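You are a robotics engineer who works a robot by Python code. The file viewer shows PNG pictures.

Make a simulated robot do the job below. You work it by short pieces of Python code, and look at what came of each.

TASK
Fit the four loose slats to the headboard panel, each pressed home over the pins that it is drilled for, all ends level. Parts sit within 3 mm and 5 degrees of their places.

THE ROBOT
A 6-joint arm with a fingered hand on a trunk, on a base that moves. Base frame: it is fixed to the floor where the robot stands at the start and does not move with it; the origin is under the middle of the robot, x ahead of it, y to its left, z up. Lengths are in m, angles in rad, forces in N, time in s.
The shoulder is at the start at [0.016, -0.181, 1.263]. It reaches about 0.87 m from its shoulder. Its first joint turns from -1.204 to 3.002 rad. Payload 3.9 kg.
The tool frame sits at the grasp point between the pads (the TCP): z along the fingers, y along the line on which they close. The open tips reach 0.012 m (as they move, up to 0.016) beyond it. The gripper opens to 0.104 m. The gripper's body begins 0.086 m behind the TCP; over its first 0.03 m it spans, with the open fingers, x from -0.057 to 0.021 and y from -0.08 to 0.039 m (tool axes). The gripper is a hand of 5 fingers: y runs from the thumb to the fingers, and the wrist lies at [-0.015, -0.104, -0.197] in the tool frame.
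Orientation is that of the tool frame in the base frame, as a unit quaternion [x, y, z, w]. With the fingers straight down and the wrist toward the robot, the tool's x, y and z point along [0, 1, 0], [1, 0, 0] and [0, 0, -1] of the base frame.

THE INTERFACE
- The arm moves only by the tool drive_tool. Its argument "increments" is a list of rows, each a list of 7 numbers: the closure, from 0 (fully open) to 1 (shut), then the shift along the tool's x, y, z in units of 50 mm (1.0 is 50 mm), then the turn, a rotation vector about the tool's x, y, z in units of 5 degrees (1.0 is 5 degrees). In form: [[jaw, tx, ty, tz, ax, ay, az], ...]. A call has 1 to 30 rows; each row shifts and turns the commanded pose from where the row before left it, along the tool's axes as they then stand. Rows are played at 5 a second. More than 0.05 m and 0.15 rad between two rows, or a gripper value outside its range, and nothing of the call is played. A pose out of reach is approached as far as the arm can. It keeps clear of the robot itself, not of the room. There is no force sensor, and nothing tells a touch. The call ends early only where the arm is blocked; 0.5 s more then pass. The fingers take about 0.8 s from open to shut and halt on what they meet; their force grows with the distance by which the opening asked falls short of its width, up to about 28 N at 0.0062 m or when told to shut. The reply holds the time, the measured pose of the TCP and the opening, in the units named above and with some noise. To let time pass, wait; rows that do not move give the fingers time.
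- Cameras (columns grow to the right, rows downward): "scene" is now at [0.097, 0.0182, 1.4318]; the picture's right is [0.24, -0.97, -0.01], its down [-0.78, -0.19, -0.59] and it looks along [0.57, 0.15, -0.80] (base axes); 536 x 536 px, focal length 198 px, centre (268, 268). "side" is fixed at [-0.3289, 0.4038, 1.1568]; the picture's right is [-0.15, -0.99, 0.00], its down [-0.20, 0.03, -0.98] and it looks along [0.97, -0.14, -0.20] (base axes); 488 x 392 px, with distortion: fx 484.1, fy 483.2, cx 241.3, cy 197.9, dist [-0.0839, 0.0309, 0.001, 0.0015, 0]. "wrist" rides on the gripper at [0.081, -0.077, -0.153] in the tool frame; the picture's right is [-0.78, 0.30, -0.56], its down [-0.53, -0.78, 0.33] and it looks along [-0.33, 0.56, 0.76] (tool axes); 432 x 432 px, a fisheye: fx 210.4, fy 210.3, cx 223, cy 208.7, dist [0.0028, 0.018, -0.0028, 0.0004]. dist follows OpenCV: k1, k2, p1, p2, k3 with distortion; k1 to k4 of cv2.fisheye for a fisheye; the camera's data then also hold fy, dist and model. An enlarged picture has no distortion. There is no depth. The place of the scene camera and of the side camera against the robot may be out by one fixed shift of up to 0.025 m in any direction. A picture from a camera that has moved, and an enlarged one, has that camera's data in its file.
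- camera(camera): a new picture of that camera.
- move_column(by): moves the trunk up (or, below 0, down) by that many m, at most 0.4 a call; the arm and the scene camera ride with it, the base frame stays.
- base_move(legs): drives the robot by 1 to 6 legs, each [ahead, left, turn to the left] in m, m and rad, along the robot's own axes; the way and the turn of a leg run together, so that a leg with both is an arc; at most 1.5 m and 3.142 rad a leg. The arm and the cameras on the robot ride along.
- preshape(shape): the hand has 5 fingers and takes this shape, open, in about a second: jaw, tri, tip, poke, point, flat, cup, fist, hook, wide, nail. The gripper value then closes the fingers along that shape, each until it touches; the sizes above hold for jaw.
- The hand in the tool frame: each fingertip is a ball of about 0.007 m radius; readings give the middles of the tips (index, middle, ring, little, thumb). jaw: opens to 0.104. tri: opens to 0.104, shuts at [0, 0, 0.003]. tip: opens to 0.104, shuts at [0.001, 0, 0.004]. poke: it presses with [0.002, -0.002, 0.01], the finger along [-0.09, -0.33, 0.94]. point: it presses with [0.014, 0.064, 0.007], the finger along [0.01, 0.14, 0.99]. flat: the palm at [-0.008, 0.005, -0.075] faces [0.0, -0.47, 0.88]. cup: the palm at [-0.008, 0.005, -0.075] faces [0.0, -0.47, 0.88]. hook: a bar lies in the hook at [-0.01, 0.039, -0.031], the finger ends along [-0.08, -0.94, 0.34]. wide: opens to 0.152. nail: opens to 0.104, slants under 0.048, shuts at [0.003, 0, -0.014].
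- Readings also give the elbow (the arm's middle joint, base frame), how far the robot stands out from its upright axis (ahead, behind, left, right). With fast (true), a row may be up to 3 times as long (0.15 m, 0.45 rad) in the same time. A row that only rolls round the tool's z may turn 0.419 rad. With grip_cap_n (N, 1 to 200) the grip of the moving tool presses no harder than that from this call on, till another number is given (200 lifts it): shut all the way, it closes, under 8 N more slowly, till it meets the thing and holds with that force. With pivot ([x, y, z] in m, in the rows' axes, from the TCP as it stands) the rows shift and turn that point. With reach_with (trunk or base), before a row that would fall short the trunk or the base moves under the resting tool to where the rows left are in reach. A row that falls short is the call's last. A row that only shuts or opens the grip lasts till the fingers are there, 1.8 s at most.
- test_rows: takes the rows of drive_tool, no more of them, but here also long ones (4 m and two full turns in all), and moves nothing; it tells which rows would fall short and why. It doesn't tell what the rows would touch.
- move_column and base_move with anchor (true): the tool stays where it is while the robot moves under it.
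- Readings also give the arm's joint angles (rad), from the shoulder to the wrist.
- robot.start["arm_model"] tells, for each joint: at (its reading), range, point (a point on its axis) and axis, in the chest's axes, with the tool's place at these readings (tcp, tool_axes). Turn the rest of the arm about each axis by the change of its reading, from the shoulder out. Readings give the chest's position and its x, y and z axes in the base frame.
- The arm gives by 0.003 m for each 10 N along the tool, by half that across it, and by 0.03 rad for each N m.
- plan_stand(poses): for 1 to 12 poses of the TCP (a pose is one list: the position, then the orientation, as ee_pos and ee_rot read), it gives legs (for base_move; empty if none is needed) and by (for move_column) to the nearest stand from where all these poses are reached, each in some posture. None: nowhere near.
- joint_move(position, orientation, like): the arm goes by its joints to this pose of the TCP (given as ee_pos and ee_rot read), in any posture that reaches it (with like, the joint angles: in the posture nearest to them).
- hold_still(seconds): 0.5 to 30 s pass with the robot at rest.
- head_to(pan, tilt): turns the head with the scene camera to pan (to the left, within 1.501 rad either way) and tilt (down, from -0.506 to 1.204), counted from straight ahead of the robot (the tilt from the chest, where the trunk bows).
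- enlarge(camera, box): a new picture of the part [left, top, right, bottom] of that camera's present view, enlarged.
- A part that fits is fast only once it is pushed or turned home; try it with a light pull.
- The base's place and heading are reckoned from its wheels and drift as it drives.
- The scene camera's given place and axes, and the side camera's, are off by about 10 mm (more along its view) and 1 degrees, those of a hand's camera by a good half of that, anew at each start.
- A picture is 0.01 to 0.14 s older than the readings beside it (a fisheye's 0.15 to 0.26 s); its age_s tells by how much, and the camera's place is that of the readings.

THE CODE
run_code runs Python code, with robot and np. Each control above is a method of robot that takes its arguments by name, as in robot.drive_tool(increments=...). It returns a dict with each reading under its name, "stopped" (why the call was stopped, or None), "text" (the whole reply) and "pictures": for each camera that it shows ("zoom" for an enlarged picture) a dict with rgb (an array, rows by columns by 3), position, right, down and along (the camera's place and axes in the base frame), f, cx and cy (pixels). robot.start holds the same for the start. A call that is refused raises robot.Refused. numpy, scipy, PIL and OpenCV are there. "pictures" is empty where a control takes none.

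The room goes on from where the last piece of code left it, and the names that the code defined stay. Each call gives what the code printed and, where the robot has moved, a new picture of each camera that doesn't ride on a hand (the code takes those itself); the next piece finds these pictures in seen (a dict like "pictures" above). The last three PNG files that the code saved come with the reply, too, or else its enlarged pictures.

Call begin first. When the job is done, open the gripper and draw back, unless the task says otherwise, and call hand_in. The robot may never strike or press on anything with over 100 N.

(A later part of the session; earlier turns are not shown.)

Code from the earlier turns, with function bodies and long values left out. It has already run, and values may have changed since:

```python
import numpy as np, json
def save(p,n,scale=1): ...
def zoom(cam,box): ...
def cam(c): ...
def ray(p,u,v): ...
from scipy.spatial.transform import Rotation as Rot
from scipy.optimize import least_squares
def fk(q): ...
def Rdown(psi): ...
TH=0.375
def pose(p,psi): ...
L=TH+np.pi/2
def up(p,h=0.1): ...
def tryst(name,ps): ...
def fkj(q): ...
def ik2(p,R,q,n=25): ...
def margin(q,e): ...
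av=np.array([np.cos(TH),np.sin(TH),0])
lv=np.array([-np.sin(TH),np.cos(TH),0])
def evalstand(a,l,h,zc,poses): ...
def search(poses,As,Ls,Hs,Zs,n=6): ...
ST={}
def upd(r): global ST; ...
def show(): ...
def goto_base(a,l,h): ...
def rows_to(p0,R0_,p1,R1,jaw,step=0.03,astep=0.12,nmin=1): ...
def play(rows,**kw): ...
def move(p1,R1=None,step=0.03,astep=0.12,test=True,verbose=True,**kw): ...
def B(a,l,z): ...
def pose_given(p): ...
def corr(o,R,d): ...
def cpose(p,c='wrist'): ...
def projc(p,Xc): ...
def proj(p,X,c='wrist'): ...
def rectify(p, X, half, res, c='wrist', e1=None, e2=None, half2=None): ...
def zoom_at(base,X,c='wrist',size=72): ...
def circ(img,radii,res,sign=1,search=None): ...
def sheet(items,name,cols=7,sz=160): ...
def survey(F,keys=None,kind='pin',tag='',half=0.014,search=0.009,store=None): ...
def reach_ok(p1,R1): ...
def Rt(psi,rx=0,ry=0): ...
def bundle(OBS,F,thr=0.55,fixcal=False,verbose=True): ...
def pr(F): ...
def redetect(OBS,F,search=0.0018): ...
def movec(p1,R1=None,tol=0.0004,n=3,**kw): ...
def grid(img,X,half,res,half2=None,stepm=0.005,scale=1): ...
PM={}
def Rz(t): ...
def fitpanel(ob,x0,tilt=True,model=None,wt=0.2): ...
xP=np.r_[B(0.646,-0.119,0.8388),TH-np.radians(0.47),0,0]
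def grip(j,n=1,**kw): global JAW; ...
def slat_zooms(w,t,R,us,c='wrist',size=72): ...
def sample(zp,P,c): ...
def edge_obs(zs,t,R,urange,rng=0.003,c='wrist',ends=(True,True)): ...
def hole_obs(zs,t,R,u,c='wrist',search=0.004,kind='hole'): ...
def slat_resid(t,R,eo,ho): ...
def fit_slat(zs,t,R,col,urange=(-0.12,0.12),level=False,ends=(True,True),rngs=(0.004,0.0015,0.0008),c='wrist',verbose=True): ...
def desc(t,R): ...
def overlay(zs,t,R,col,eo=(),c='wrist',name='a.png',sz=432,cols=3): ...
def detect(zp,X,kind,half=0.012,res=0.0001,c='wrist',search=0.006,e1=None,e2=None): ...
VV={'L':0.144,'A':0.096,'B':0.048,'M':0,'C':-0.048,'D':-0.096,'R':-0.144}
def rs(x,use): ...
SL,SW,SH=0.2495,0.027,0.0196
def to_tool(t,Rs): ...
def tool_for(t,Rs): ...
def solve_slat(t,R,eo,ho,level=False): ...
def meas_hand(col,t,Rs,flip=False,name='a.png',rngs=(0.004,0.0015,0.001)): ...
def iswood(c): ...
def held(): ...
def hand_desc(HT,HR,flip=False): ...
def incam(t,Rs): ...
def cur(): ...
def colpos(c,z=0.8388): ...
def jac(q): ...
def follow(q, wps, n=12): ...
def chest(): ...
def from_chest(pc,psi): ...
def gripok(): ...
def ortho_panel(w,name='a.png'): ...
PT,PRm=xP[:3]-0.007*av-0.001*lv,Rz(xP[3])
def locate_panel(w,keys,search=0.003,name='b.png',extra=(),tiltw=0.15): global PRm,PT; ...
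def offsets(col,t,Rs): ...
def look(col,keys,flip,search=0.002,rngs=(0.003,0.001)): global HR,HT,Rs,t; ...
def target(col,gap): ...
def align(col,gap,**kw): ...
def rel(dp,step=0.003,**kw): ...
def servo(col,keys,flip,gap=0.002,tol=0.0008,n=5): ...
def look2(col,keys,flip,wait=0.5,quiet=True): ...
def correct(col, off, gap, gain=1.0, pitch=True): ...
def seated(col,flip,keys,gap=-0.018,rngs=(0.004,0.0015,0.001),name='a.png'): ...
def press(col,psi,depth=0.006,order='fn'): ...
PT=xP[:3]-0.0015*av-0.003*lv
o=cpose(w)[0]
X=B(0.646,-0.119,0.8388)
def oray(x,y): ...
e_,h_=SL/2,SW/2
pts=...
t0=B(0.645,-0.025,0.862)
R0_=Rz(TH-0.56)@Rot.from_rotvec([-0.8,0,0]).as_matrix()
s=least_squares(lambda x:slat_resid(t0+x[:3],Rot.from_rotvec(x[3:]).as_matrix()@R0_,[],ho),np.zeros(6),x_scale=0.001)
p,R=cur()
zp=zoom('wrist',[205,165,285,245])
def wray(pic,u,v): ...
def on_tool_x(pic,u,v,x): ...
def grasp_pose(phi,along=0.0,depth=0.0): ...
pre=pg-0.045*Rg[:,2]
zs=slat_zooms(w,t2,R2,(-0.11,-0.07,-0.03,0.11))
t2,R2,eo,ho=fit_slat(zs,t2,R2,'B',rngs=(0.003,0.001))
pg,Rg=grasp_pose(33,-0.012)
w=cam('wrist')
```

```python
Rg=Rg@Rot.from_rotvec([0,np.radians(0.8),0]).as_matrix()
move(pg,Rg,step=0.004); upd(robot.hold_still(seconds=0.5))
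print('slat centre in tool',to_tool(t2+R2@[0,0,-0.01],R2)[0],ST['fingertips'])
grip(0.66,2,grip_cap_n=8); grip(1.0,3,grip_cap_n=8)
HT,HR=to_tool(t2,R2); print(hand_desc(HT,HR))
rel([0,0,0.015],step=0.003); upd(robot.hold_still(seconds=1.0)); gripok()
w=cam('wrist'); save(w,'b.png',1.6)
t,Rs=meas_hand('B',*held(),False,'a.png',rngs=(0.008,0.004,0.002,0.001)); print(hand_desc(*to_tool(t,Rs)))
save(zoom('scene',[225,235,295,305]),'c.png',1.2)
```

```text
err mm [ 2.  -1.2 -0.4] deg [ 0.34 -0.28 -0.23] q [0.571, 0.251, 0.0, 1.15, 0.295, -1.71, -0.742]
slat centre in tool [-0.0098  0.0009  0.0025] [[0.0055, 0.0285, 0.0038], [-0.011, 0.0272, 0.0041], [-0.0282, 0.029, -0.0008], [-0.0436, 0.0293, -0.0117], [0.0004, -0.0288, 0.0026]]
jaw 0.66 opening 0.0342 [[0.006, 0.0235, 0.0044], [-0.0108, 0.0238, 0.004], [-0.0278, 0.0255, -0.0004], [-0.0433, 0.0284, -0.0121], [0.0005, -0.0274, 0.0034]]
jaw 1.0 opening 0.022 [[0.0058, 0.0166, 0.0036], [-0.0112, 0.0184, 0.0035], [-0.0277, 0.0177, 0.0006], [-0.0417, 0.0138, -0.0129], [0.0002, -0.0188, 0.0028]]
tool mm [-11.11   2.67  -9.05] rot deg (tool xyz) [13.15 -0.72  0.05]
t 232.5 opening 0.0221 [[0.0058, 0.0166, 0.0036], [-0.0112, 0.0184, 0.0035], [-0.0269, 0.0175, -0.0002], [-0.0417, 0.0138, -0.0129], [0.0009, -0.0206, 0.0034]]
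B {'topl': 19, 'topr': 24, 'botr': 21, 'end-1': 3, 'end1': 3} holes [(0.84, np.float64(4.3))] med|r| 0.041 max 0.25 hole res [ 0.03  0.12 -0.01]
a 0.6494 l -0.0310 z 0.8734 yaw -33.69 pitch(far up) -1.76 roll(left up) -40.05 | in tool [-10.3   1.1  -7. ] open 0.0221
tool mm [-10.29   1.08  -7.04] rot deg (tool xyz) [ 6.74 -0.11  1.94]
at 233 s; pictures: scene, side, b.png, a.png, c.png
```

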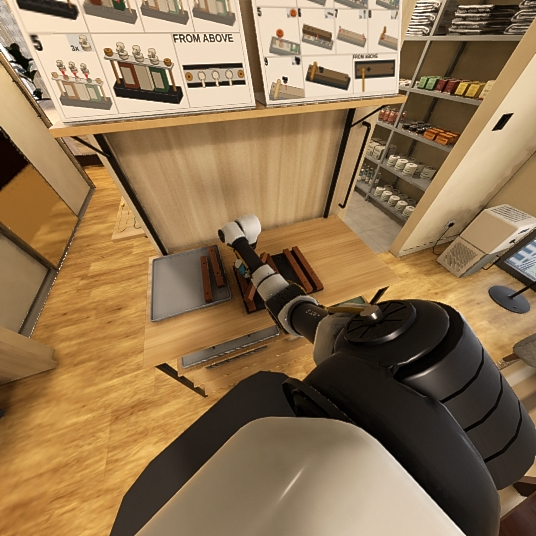

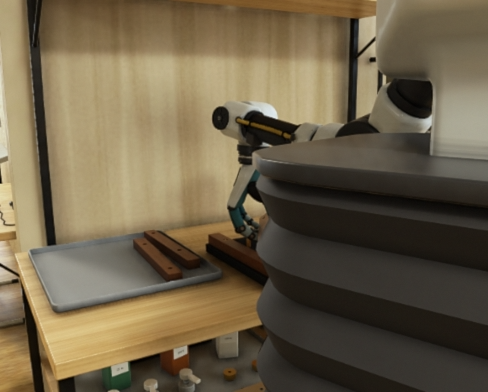

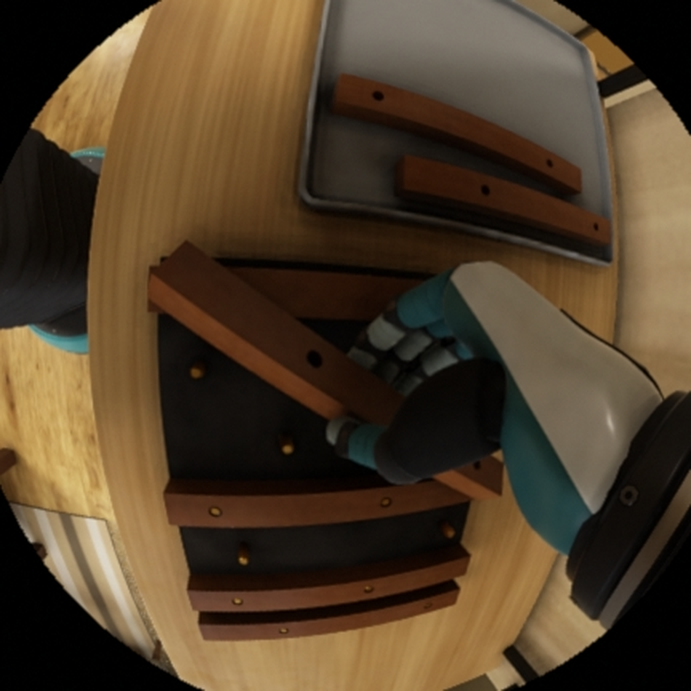

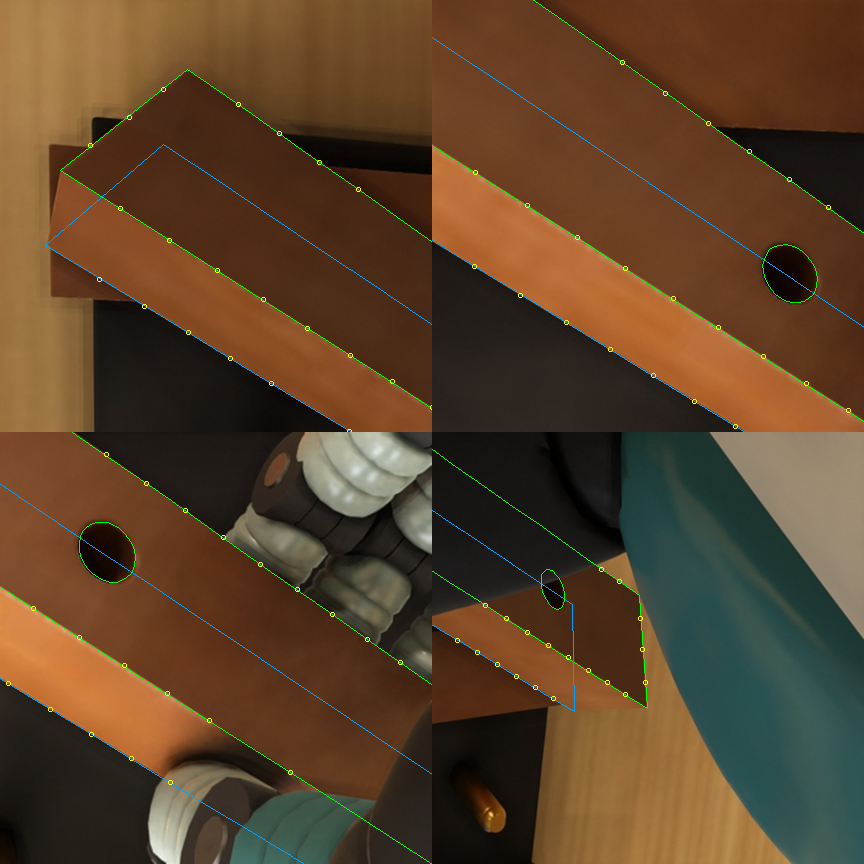

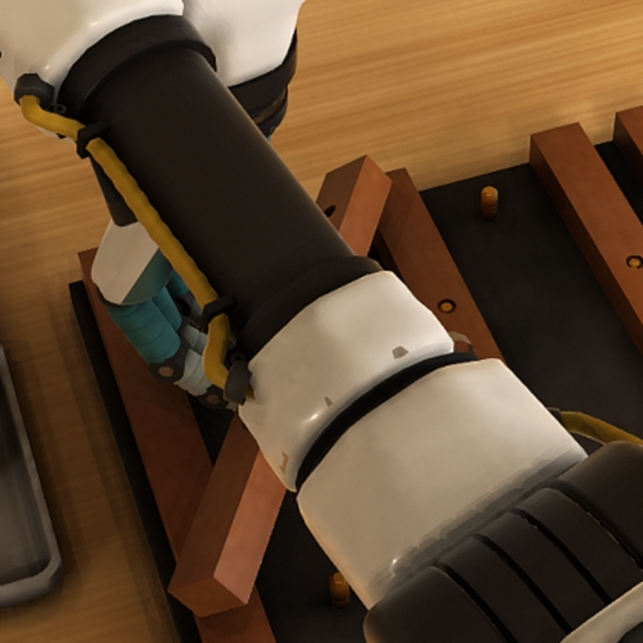

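```python
HT,HR=to_tool(t,Rs)
rel([0,0,0.03],step=0.008); gripok()
p1,R1=tool_for(*target('B',0.05)); assert reach_ok(p1,R1); move(p1,R1,step=0.015,astep=0.06); gripok()
KB=['Bn','Mn','Mf','Cn','Cf','Dn']
off=look2('B',KB,False,quiet=False)
w=cam('wrist'); save(w,'c.png',1.6)
```

```text
t 233.7 opening 0.022 [[0.0058, 0.0166, 0.0036], [-0.0112, 0.0184, 0.0035], [-0.0269, 0.0175, -0.0002], [-0.0417, 0.0138, -0.0129], [-0.0005, -0.0203, 0.0032]]
err mm [ 1.2 -0.4  1.6] deg [ 0.06 -0.41 -0.11] q [0.393, 0.716, 0.0, 1.304, 1.403, -1.593, -1.335]
t 237.1 opening 0.0215 [[0.0058, 0.0166, 0.0036], [-0.0122, 0.0183, 0.0037], [-0.0269, 0.0175, -0.0002], [-0.0417, 0.0138, -0.0129], [-0.0005, -0.0203, 0.0032]]
B {'topl': 11, 'topr': 24, 'botr': 21, 'end-1': 3, 'end1': 3} holes [(0.84, np.float64(4.3))] med|r| 0.029 max 0.74 hole res [-0.03  0.11  0.09]
237.6 tool mm [-10.76   0.9   -6.98] rot deg (tool xyz) [ 6.16 -0.38  2.12] open 0.0215
panel a 0.6464 l -0.1190 z 0.8395 yaw -0.39 pitch(far up) -0.00 roll(left up) -0.32 | pins {'Bn': 0.04, 'Mn': 0.05, 'Mf': 0.22, 'Cn': 0.05, 'Dn': 0.06} edges 51 med 0.05
    hole-pin mm (u,v,gap): near [ 0.38 -0.58 50.18] far [ 0.37 -1.28 51.28] roll 0.44
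at 238 s; pictures: scene, side, a.png, b.png, c.png
```

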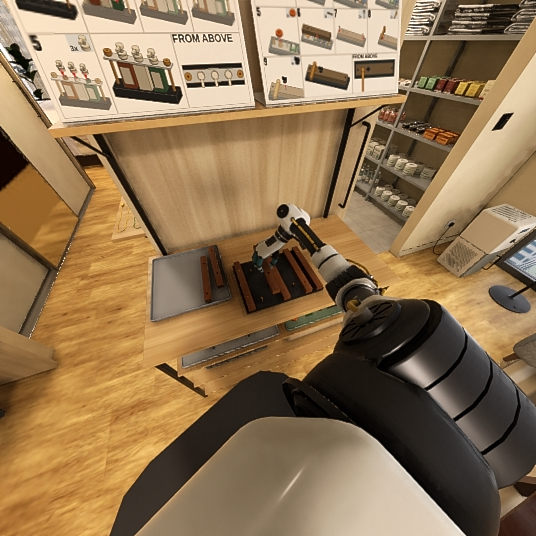

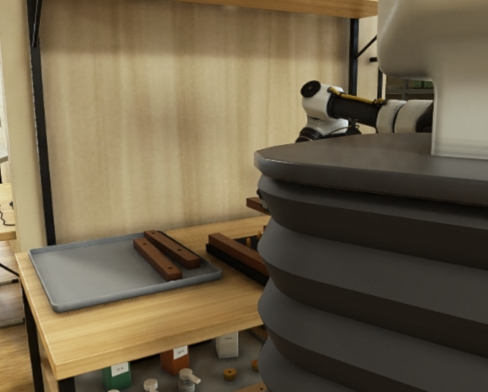

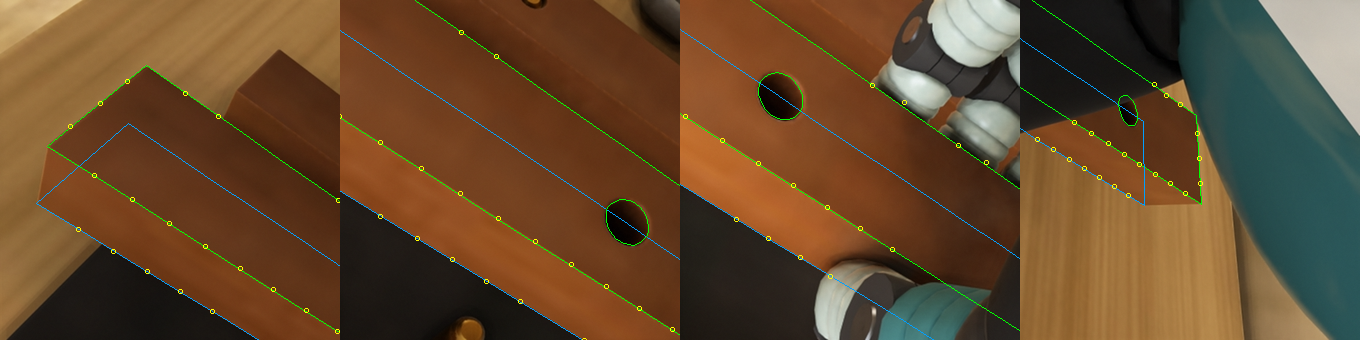

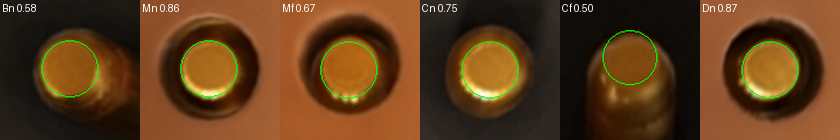

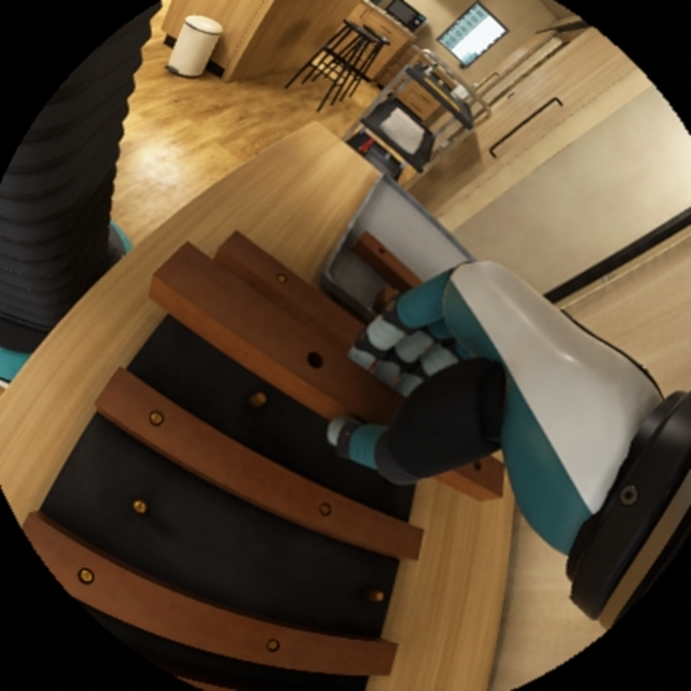

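```python
FITTED=['L','M','R']
KB=['Mn','Mf','Cn','Dn','Df']
def approach(col,keys,flip,off,n=5,tol=0.0007):
    if off[:,2].mean()>0.015:
        align(col,0.009,step=0.008,verbose=False); off=look2(col,keys,flip)
    for i in range(n):
        if np.linalg.norm(off[:,:2],axis=1).max()<tol and off[:,2].max()<0.004: print('aligned'); return True,off
        correct(col,off,0.002,0.85); off=look2(col,keys,flip)
    return bool(np.linalg.norm(off[:,:2],axis=1).max()<tol),off
ok,off=approach('B',KB,False,off)
if ok:
    rel([0,0,-(off[:,2].mean()+0.005)],step=0.002); off=look2('B',KB,False,quiet=False)
```

```text
ee_pos minus camera-derived [ 1.3 -0.3 -0. ]
240.0 tool mm [-10.78   0.87  -6.99] rot deg (tool xyz) [ 6.21 -0.36  2.19] open 0.0215 | pins 4
    hole-pin mm (u,v,gap): near [0.4  0.4  8.04] far [ 0.39 -0.45  7.23] roll -0.22
    cmd mm [-0.34  0.02 -5.64] yaw 0.32 pitch 0.00
241.4 tool mm [-10.78   0.86  -7.02] rot deg (tool xyz) [ 6.26 -0.36  2.2 ] open 0.0215 | pins 4
    hole-pin mm (u,v,gap): near [-0.47 -1.25  3.24] far [-0.47 -1.04  2.28] roll -0.25
    cmd mm [ 0.4   0.98 -0.76] yaw 0.00 pitch 0.00
242.4 tool mm [-10.72   0.76  -6.95] rot deg (tool xyz) [ 6.38 -0.25  1.65] open 0.0216 | pins 4
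    hole-pin mm (u,v,gap): near [ 0.32 -1.21  3.09] far [0.31 0.25 2.01] roll -0.38
    cmd mm [-0.27  0.41 -0.55] yaw -0.55 pitch -0.41
243.5 tool mm [-10.7    0.76  -6.95] rot deg (tool xyz) [ 6.24 -0.25  1.64] open 0.0216 | pins 4
    hole-pin mm (u,v,gap): near [-0.74  0.38  1.45] far [-0.74  0.8   1.11] roll -0.34
    cmd mm [ 0.63 -0.5   0.72] yaw -0.16 pitch 0.00
244.4 tool mm [-10.71   0.76  -6.94] rot deg (tool xyz) [ 6.24 -0.26  1.64] open 0.0216 | pins 4
    hole-pin mm (u,v,gap): near [-0.15 -0.3   1.89] far [-0.15  0.09  1.62] roll -0.37
aligned
B {'topl': 20, 'topr': 23, 'botr': 20, 'end-1': 3, 'end1': 3} holes [(0.83, np.float64(4.3))] med|r| 0.046 max 0.95 hole res [-0.01  0.05  0.04]
246.0 tool mm [-10.72   0.64  -6.96] rot deg (tool xyz) [ 5.74 -0.38  1.74] open 0.0216
panel a 0.6450 l -0.1192 z 0.8402 yaw -0.54 pitch(far up) 0.12 roll(left up) 0.05 | pins {'Mn': 0.03, 'Mf': 0.0, 'Cn': 0.04} edges 20 med 0.01
    hole-pin mm (u,v,gap): near [-0.42  0.34 -4.6 ] far [-0.42  0.54 -4.79] roll 0.11
at 246 s; pictures: scene, side, a.png, b.png
```

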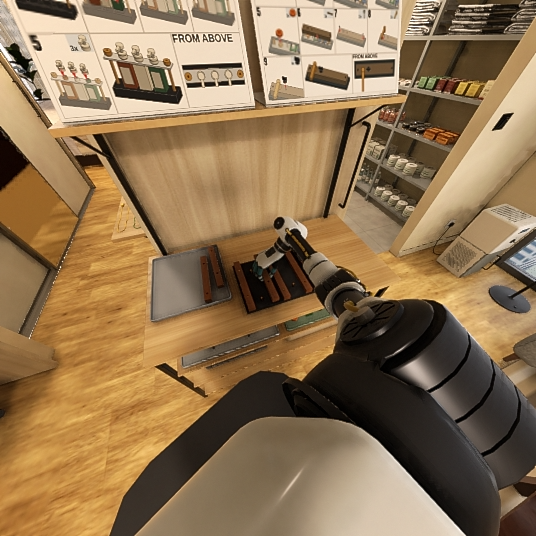

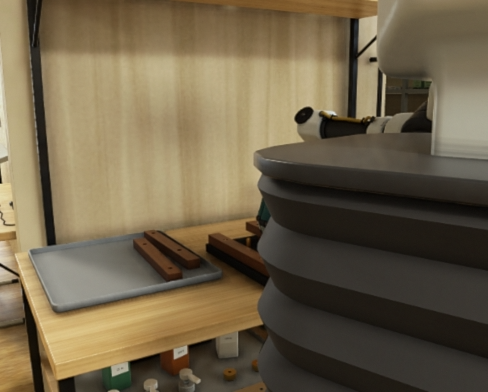

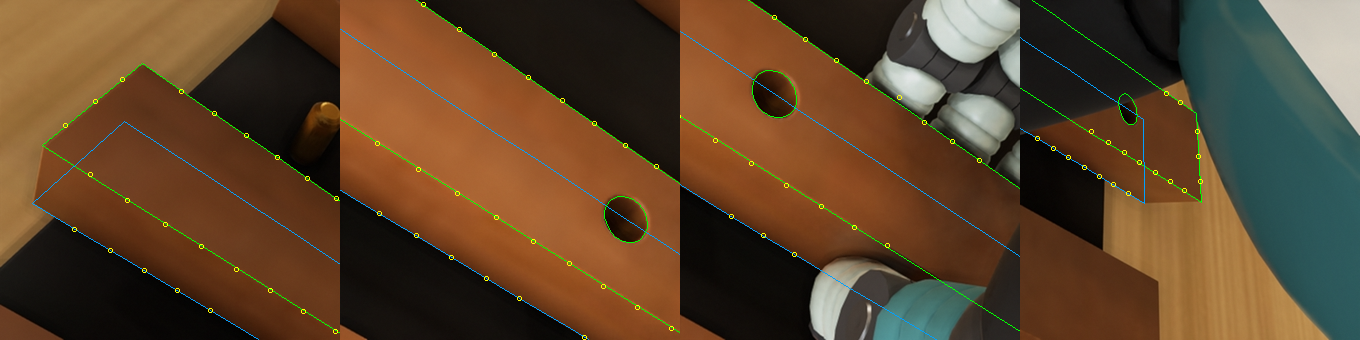

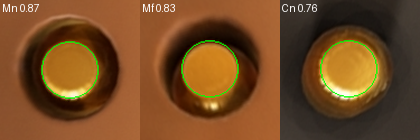

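```python
correct('B',off,-0.011,gain=0.5); off=look2('B',KB,False)
assert off[:,2].max()<-0.008
grip(0.68,3)
rel([0,0,0.035],step=0.008); upd(robot.hold_still(seconds=0.5))
off=seated('B',False,KB,gap=-0.017)
```

```text
cmd mm [ 0.21 -0.22 -6.3 ] yaw 0.00 pitch 0.00
247.2 tool mm [-10.68   0.62  -6.95] rot deg (tool xyz) [ 5.59 -0.27  1.66] open 0.0216 | pins 3
    hole-pin mm (u,v,gap): near [ 0.13 -0.22 -9.86] far [  0.13   0.18 -10.17] roll 0.18
jaw 0.68 opening 0.0312 [[0.0066, 0.023, 0.0037], [-0.011, 0.0238, 0.0037], [-0.0267, 0.0239, 0.0006], [-0.0423, 0.0258, -0.0118], [0.0002, -0.0248, 0.0039]]
panel a 0.6455 l -0.1202 z 0.8397 yaw -0.51 pitch(far up) 0.05 roll(left up) -0.09 | pins {'Mn': 0.01, 'Mf': 0.04, 'Cn': 0.08, 'Dn': 0.04, 'Df': 0.09} edges 25 med 0.01
B {'topl': 24, 'topr': 22, 'botr': 21, 'end-1': 3, 'end1': 3} holes [(0.82, np.float64(4.3))] med|r| 0.034 max 1.19 hole res [-0.02  0.05  0.03]
hole-pin mm (u,v,gap): near [  0.01   0.38 -19.89] far [  0.01   0.02 -19.91] roll 0.66
at 251 s; pictures: scene, side, b.png, a.png
```

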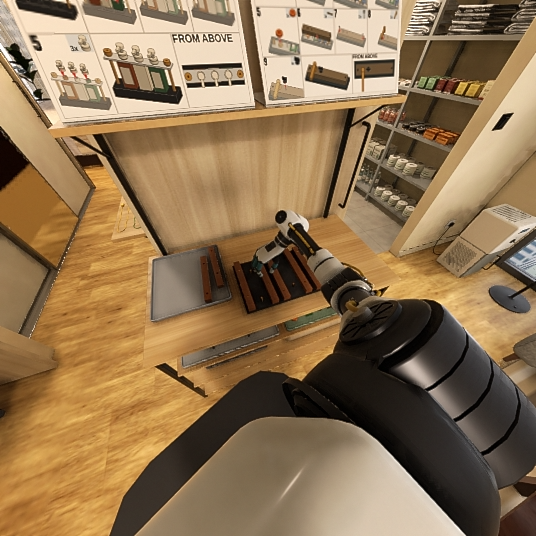

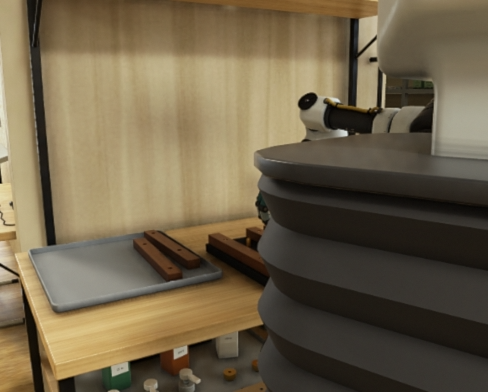

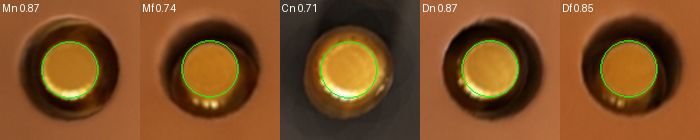

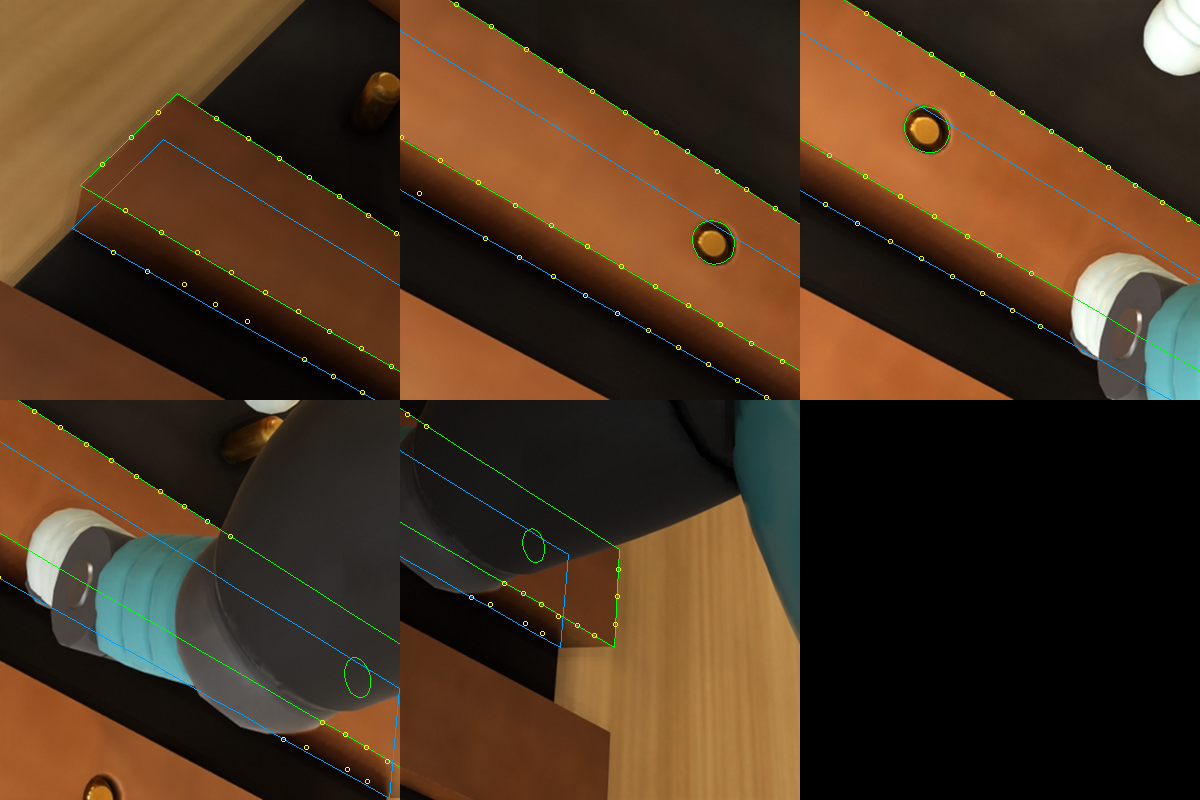

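```python
PICS=[]
grip(0.94,3)
press('B',xP[3]+np.pi/2)
sheet(PICS,'c.png',cols=2,sz=400)
move(B(0.63,-0.06,0.94),Rt(L-0.3))
grip(0.55,2)
print('s3'); search([(B(0.752,0.168,0.82),L),(B(0.752,0.168,0.92),L)],(0.09,),(0.1,0.15,0.2,0.25,0.3),(0.5,0.6,0.7,0.8,0.9),(1.318,),4)
print('s4'); search([(B(0.803,0.116,0.82),L),(B(0.803,0.116,0.92),L)],(0.09,0.11),(0.05,0.1,0.15,0.2,0.25),(0.5,0.6,0.7,0.8,0.9),(1.318,1.27),4)
```

```text
jaw 0.94 opening 0.0067 [[0.0064, 0.0099, 0.0037], [-0.0111, 0.011, 0.0038], [-0.0269, 0.0109, -0.0002], [-0.043, 0.0132, -0.0123], [-0.0003, -0.0106, 0.0028]]
would fall short: row 3 (row 3: the arm is stretched; short by 0.031 m and 0.035 rad; the last pose is in reach with the trunk moved by -0.2 m; with reach_with the robot looks for a place from which the rows are in reach)
fingertips at the last pose, as now bent (base frame): [[0.701, 0.209, 0.859], [0.717, 0.215, 0.859], [0.731, 0.222, 0.863], [0.745, 0.229, 0.875], [0.714, 0.192, 0.86]]
Traceback (most recent call last):
  File "code54", line 4, in <module>
    press('B',xP[3]+np.pi/2)
    ~~~~~^^^^^^^^^^^^^^^^^^^
  File "code45", line 8, in press
    assert reach_ok(hov,Rp_); move(hov,Rp_,step=0.02,verbose=False); upd(robot.hold_still(seconds=0.5)); move(hov-[0,0,0.007],Rp_,step=0.005,verbose=False)
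           ~~~~~~~~^^^^^^^^^
AssertionError
at 252 s; pictures: scene, side
```

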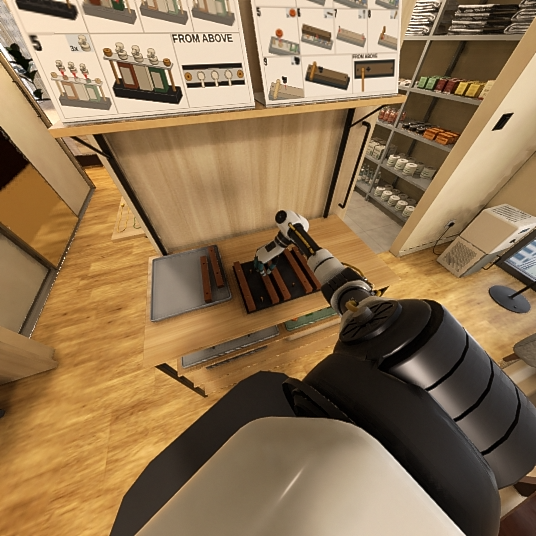

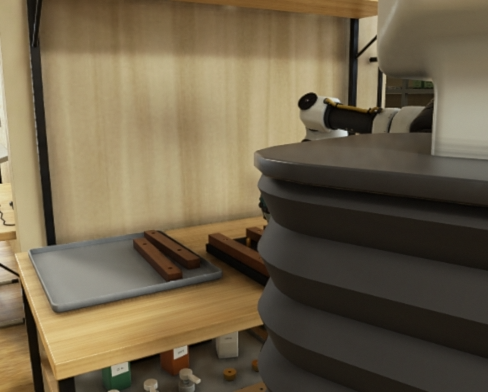

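```python
move(B(0.63,-0.06,0.94),Rt(L-0.3))
grip(0.55,2)
print('s3'); search([(B(0.752,0.168,0.82),L),(B(0.752,0.168,0.92),L)],(0.09,),(0.1,0.15,0.2,0.25,0.3),(0.5,0.6,0.7,0.8,0.9),(1.318,),4)
print('s4'); search([(B(0.803,0.116,0.82),L),(B(0.803,0.116,0.92),L)],(0.09,0.11),(0.05,0.1,0.15,0.2,0.25),(0.5,0.6,0.7,0.8,0.9),(1.318,1.27),6)
goto_base(0.09,0.19,0.74); show()
upd(robot.head_to(pan=-0.6,tilt=0.85))
t3,R3=B(0.752,0.167,0.8235),Rz(TH+np.pi-np.radians(3.8))
p1,R1=B(0.752,0.167,0.875),Rt(L-np.radians(3.8))
assert reach_ok(p1,R1); move(p1,R1); upd(robot.hold_still(seconds=0.5))
w=cam('wrist')
X=B(0.77,0.2,0.8235)
img,_=rectify(w,X,0.18,0.0004); grid(img,X,0.18,0.0004,stepm=0.02).save('b.png')
zs=slat_zooms(w,t3,R3,(0.105,0.06,0.02,-0.02))
t3,R3,eo,ho=fit_slat(zs,t3,R3,'C',(-0.02,0.12),ends=(False,True),level=True,rngs=(0.007,0.002,0.001)); print(desc(t3,R3)); overlay(zs,t3,R3,'C',eo,cols=2)
```

```text
err mm [-1.6  2.3 -0.4] deg [-0.07 -0.31 -0.02] q [0.236, 0.775, 0.0, 1.67, 1.258, -1.424, -0.806]
jaw 0.55 opening 0.046 [[0.0062, 0.0301, 0.0042], [-0.011, 0.031, 0.0048], [-0.0269, 0.0314, 0.0005], [-0.0417, 0.0326, -0.0113], [0.0006, -0.0302, 0.0032]]
s3
(0.84, 0.09, 0.15, 0.9, 1.318, array([0.84, 0.87]))
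(0.84, 0.09, 0.2, 0.9, 1.318, array([0.84, 1.01]))
(0.75, 0.09, 0.1, 0.9, 1.318, array([0.8 , 0.75]))
(0.74, 0.09, 0.2, 0.8, 1.318, array([0.76, 0.74]))
s4
(0.8, 0.11, 0.15, 0.9, 1.27, array([0.8 , 0.85]))
(0.75, 0.11, 0.2, 0.9, 1.27, array([0.75, 0.78]))
(0.73, 0.11, 0.1, 0.9, 1.27, array([0.77, 0.73]))
(0.66, 0.11, 0.2, 0.8, 1.27, array([0.67, 0.66]))
(0.63, 0.11, 0.05, 0.9, 1.27, array([0.73, 0.63]))
(0.62, 0.09, 0.1, 0.9, 1.27, array([0.62, 0.64]))
{'time': 257.3, 'ee_pos': [0.5574, 0.4493, 0.9408], 'ee_rot': [-0.224, 0.974, -0.001, 0.003], 'opening': 0.046, 'joint angles': [0.236, 0.777, 0.0, 1.672, 1.258, -1.426, -0.806], 'robot x, y, heading': [0.0137, 0.2127, 1.107], 'chest position': [0.0041, 0.185, 1.3195]}
err mm [-0.6  1.   0.3] deg [-0.08 -0.01  0.21] q [0.377, 0.726, 0.0, 1.22, 1.218, -1.33, -1.047]
C {'topl': 19, 'botl': 20, 'topr': 20, 'end1': 3} holes [(0.8, np.float64(4.2))] med|r| 0.044 max 0.98 hole res [-0.49  0.04  0.11]
a 0.7517 l 0.1654 z 0.8224 yaw 175.94 pitch(far up) 0.00 roll(left up) -0.00
at 260 s; pictures: scene, side, b.png, a.png
```

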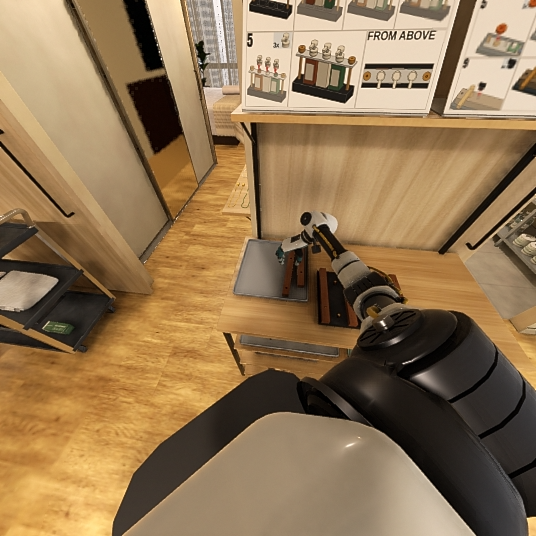

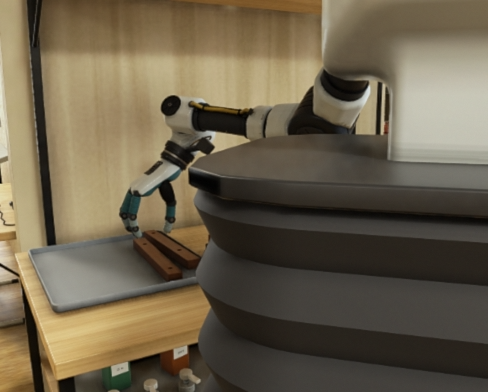

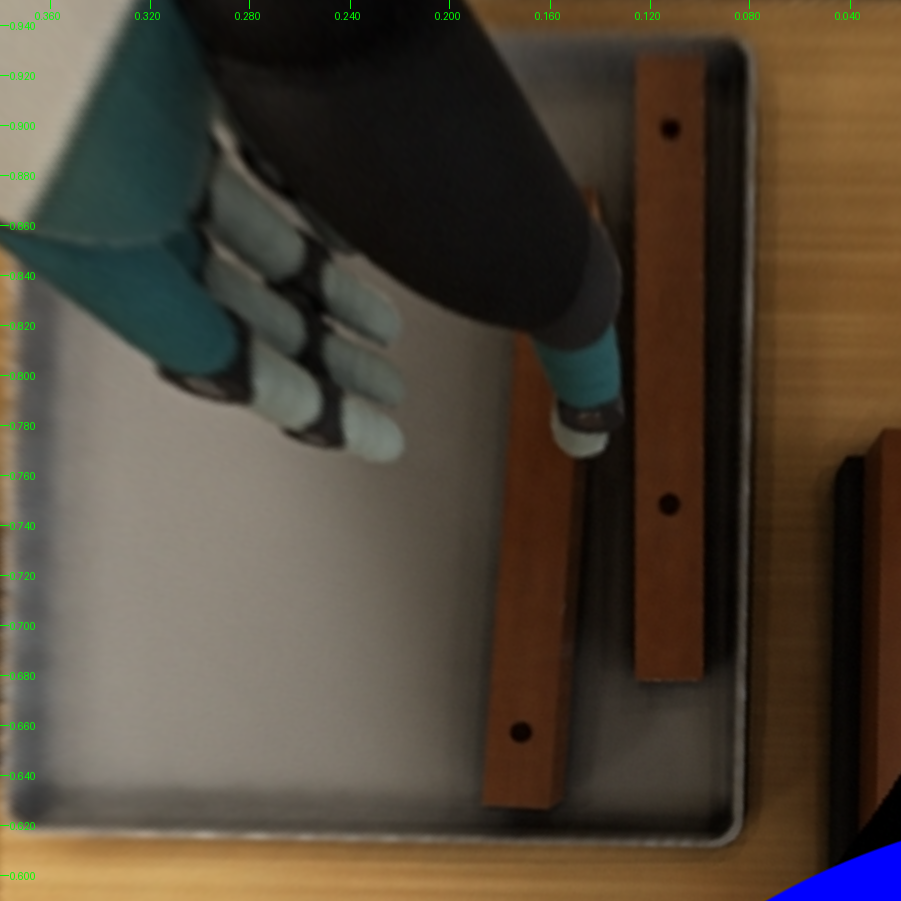

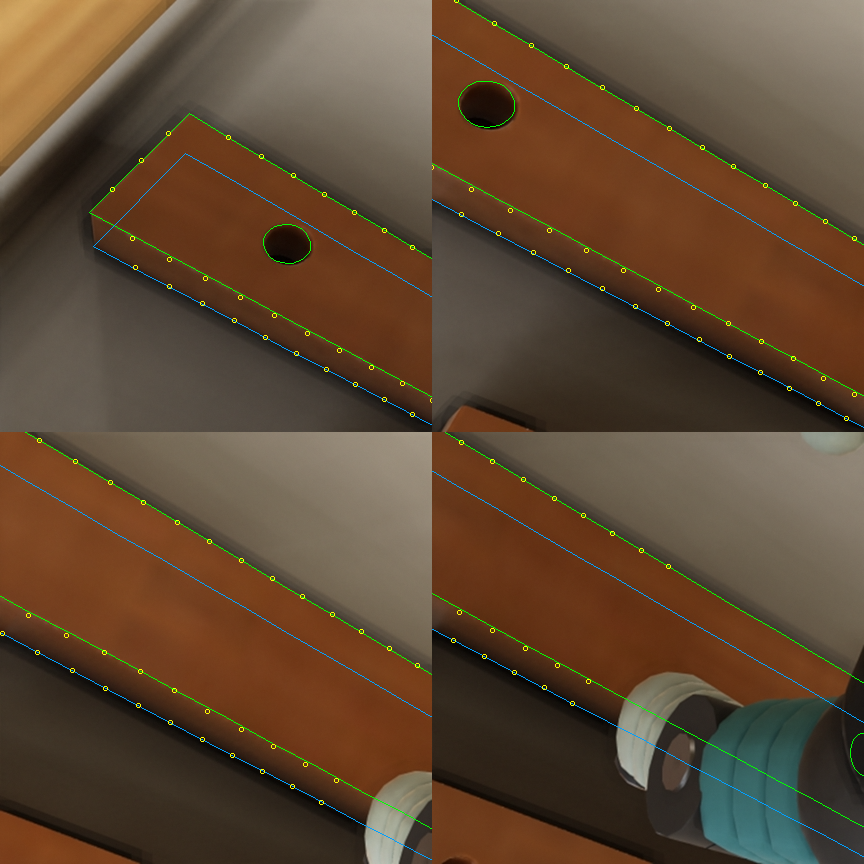

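```python
def pick(col,t0,R0_,jaw=0.62,shift=0.002,z=0.8178):
    global HT,HR,t,Rs
    yaw=np.arctan2(-R0_[1,0],-R0_[0,0]); Rg=Rdown(yaw+np.pi/2+0.02)
    pg=np.array([t0[0],t0[1],z])+0.008*Rg[:,0]+shift*Rg[:,1]
    grip(jaw,2)
    assert reach_ok(pg,Rg)
    move(pg+[0,0,0.022],Rg,step=0.015); upd(robot.hold_still(seconds=0.5))
    move(pg+[0,0,0.010],Rg,step=0.006); upd(robot.hold_still(seconds=0.5))
    move(pg,Rg,step=0.004); upd(robot.hold_still(seconds=0.5))
    print('at grasp',np.round((cur()[0]-pg)*1000,1),ST['fingertips'])
    save(zoom_at(cam('wrist'),pg,size=130),'b.png',1.3)
    grip(0.68,2,grip_cap_n=8); grip(1.0,3,grip_cap_n=8)
    HT,HR=to_tool(np.array([t0[0],t0[1],0.8235]),R0_); HT[1]=-0.0005
    rel([0,0,0.008],step=0.003); upd(robot.hold_still(seconds=1.5)); gripok()
    t,Rs=meas_hand(col,*held(),True,'a.png',rngs=(0.007,0.003,0.001)); HT,HR=to_tool(t,Rs); print(hand_desc(HT,HR,True))
pick('C',t3,R3)
```

```text
jaw 0.62 opening 0.0383 [[0.0062, 0.0273, 0.0049], [-0.0113, 0.0274, 0.004], [-0.0273, 0.0269, -0.0002], [-0.0419, 0.0289, -0.013], [-0.0005, -0.0272, 0.0034]]
err mm [-0.3  0.6 -1. ] deg [-0.05  0.16 -0.23] q [0.374, 0.679, 0.0, 1.14, 1.197, -1.288, -1.127]
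err mm [ 1.  -0.  -0.3] deg [-0.11  0.06 -0.26] q [0.386, 0.663, 0.0, 1.093, 1.189, -1.274, -1.162]
err mm [-1.8  1.4 -1.3] deg [ 0.19 -0.15  0.37] q [0.393, 0.649, 0.0, 1.059, 1.185, -1.262, -1.201]
at grasp [-2.   1.7 -1.1] [[0.0069, 0.0256, 0.0035], [-0.0113, 0.0274, 0.004], [-0.0273, 0.0269, -0.0002], [-0.0419, 0.0289, -0.013], [-0.0005, -0.0272, 0.0034]]
jaw 0.68 opening 0.0343 [[0.0054, 0.0241, 0.0033], [-0.0109, 0.0243, 0.0041], [-0.0264, 0.025, -0.0006], [-0.0411, 0.0269, -0.0124], [-0.0004, -0.0244, 0.0031]]
jaw 1.0 opening 0.0227 [[0.0058, 0.0172, 0.0039], [-0.0107, 0.0172, 0.0028], [-0.0284, 0.0154, 0.001], [-0.0427, 0.0138, -0.0122], [0.0002, -0.0214, 0.0031]]
t 270.7 opening 0.0227 [[0.0058, 0.0172, 0.0039], [-0.0107, 0.0172, 0.0028], [-0.0268, 0.015, -0.0006], [-0.0427, 0.0138, -0.0122], [0.0008, -0.0211, 0.0036]]
C {'topl': 24, 'botl': 20, 'topr': 21, 'end-1': 3, 'end1': 3} holes [(0.82, np.float64(4.2))] med|r| 0.054 max 0.43 hole res [-0.21  0.03  0.07]
a 0.7531 l 0.1653 z 0.8325 yaw 173.93 pitch(far up) -0.58 roll(left up) -0.96 | in tool [-8.9 -1.8 -5.1] open 0.0227
tool mm [-8.92 -1.81 -5.06] rot deg (tool xyz) [-0.82 -0.43  3.55]
at 271 s; pictures: scene, side, b.png, a.png
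```

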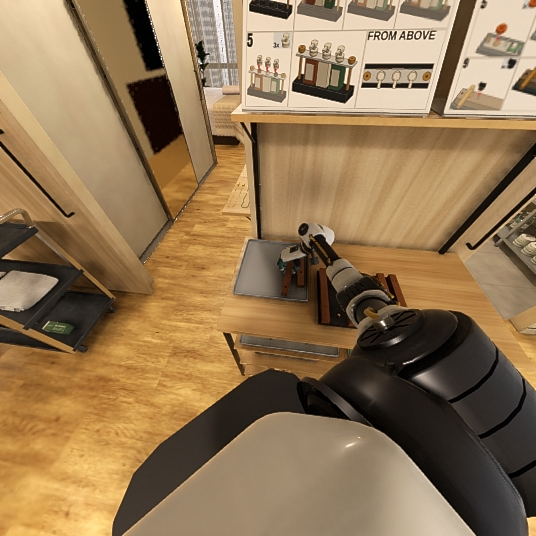

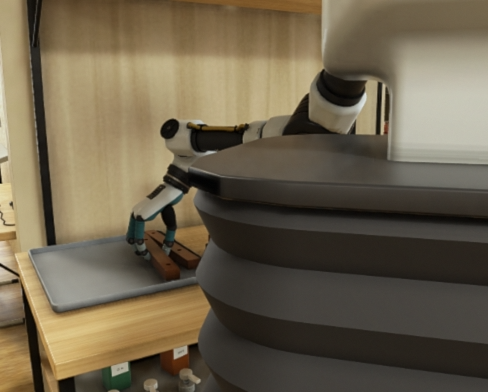

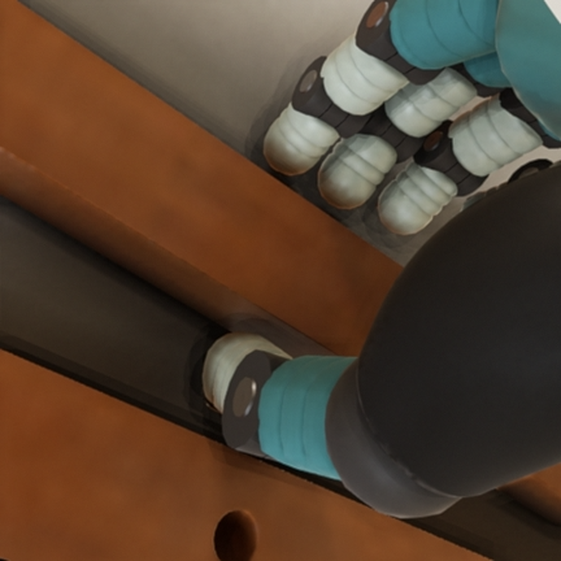

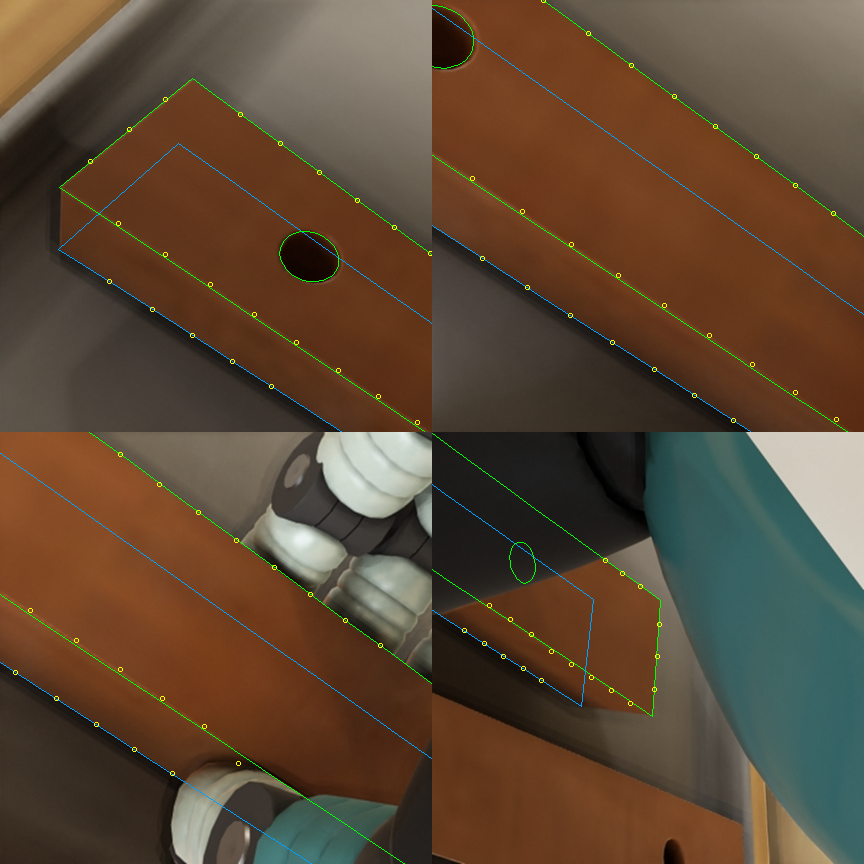

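```python
def carry(col):
    global PT,PRm
    p,R=cur(); move(p+[0,0,0.03],R,step=0.008,verbose=False); gripok()
    move([p[0],p[1],0.925],R,step=0.02,verbose=False); gripok()
    p1,R1=from_chest([0.49,-0.36,0.93-ST['chest position'][2]],0.5); assert reach_ok(p1,R1); move(p1,R1,step=0.02,astep=0.08,verbose=False); gripok()
    h0=ST['robot x, y, heading'][2]-TH
    for h in np.linspace(h0,0.12,4)[1:]:
        hd=ST['robot x, y, heading'][2]; upd(robot.base_move(legs=[[0,0,float(TH+h-hd)]])); gripok()
    goto_base(0.07,VV[col]-0.119+0.40,0.12); gripok(); show()
    upd(robot.head_to(pan=-0.55,tilt=0.85))
    dz=0.933-ST['chest position'][2]
    for pc,ps in (([0.50,-0.31,dz],0.0),([0.51,-0.31,dz],-1.0)):
        p1,R1=from_chest(pc,ps); assert reach_ok(p1,R1); move(p1,R1,step=0.02,astep=0.08,verbose=False); gripok()
    p1,R1=tool_for(colpos(col,0.915),Rz(xP[3])); assert reach_ok(p1,R1); move(p1,R1,step=0.02,astep=0.08); gripok()
    upd(robot.hold_still(seconds=0.5))
    w=cam('wrist'); save(w,'b.png',1.8); ortho_panel(w)
carry('C')
```

```text
t 271.8 opening 0.0225 [[0.0058, 0.0172, 0.0039], [-0.0109, 0.0173, 0.004], [-0.0268, 0.0165, 0.0014], [-0.0427, 0.0138, -0.0122], [-0.0005, -0.0217, 0.0032]]
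t 273.1 opening 0.0231 [[0.0058, 0.0172, 0.0039], [-0.0109, 0.0173, 0.004], [-0.0271, 0.0163, -0.0002], [-0.0427, 0.0138, -0.0122], [-0.0005, -0.0217, 0.0032]]
t 274.6 opening 0.0232 [[0.0058, 0.0172, 0.0039], [-0.0109, 0.0173, 0.004], [-0.0271, 0.0163, -0.0002], [-0.0427, 0.0138, -0.0122], [-0.0005, -0.0217, 0.0032]]
t 275.9 opening 0.0232 [[0.0058, 0.0172, 0.0039], [-0.0109, 0.0173, 0.004], [-0.0271, 0.0163, -0.0002], [-0.0427, 0.0138, -0.0122], [-0.0005, -0.0217, 0.0032]]
t 277.2 opening 0.0219 [[0.0058, 0.0172, 0.0039], [-0.0109, 0.0173, 0.004], [-0.0279, 0.0159, 0.0011], [-0.0427, 0.0138, -0.0122], [-0.0005, -0.0217, 0.0032]]
t 278.7 opening 0.0221 [[0.0058, 0.0172, 0.0039], [-0.0109, 0.0173, 0.004], [-0.0279, 0.0159, 0.0011], [-0.0427, 0.0138, -0.0122], [-0.0005, -0.0217, 0.0032]]
t 280.4 opening 0.0223 [[0.0058, 0.0172, 0.0039], [-0.0109, 0.0173, 0.004], [-0.0286, 0.0154, 0.0016], [-0.0427, 0.0138, -0.0122], [-0.0005, -0.0217, 0.0032]]
{'time': 280.4, 'ee_pos': [0.5595, 0.1395, 0.9311], 'ee_rot': [0.282, 0.959, 0.001, 0.0], 'opening': 0.0223, 'joint angles': [0.105, 0.73, 0.0, 1.827, 0.967, -1.244, -0.33], 'robot x, y, heading': [-0.0204, 0.2456, 0.496], 'chest position': [-0.0439, 0.226, 1.3186]}
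t 283.4 opening 0.0221 [[0.0058, 0.0172, 0.0039], [-0.0109, 0.0173, 0.004], [-0.027, 0.0155, 0.0014], [-0.0427, 0.0138, -0.0122], [-0.0005, -0.0217, 0.0032]]
t 286.4 opening 0.0219 [[0.0058, 0.0172, 0.0039], [-0.0109, 0.0173, 0.004], [-0.028, 0.015, 0.0011], [-0.0427, 0.0138, -0.0122], [-0.0005, -0.0217, 0.0032]]
err mm [-0.2 -0.4 -1.9] deg [ 0.21 -0.09 -0.08] q [0.651, 0.262, 0.0, 0.979, -0.421, -1.574, 1.477]
t 288.9 opening 0.0219 [[0.0058, 0.0172, 0.0039], [-0.0109, 0.0173, 0.004], [-0.028, 0.015, 0.0011], [-0.0427, 0.0138, -0.0122], [-0.0008, -0.0207, 0.0039]]
at 289 s; pictures: scene, side, b.png, a.png
```

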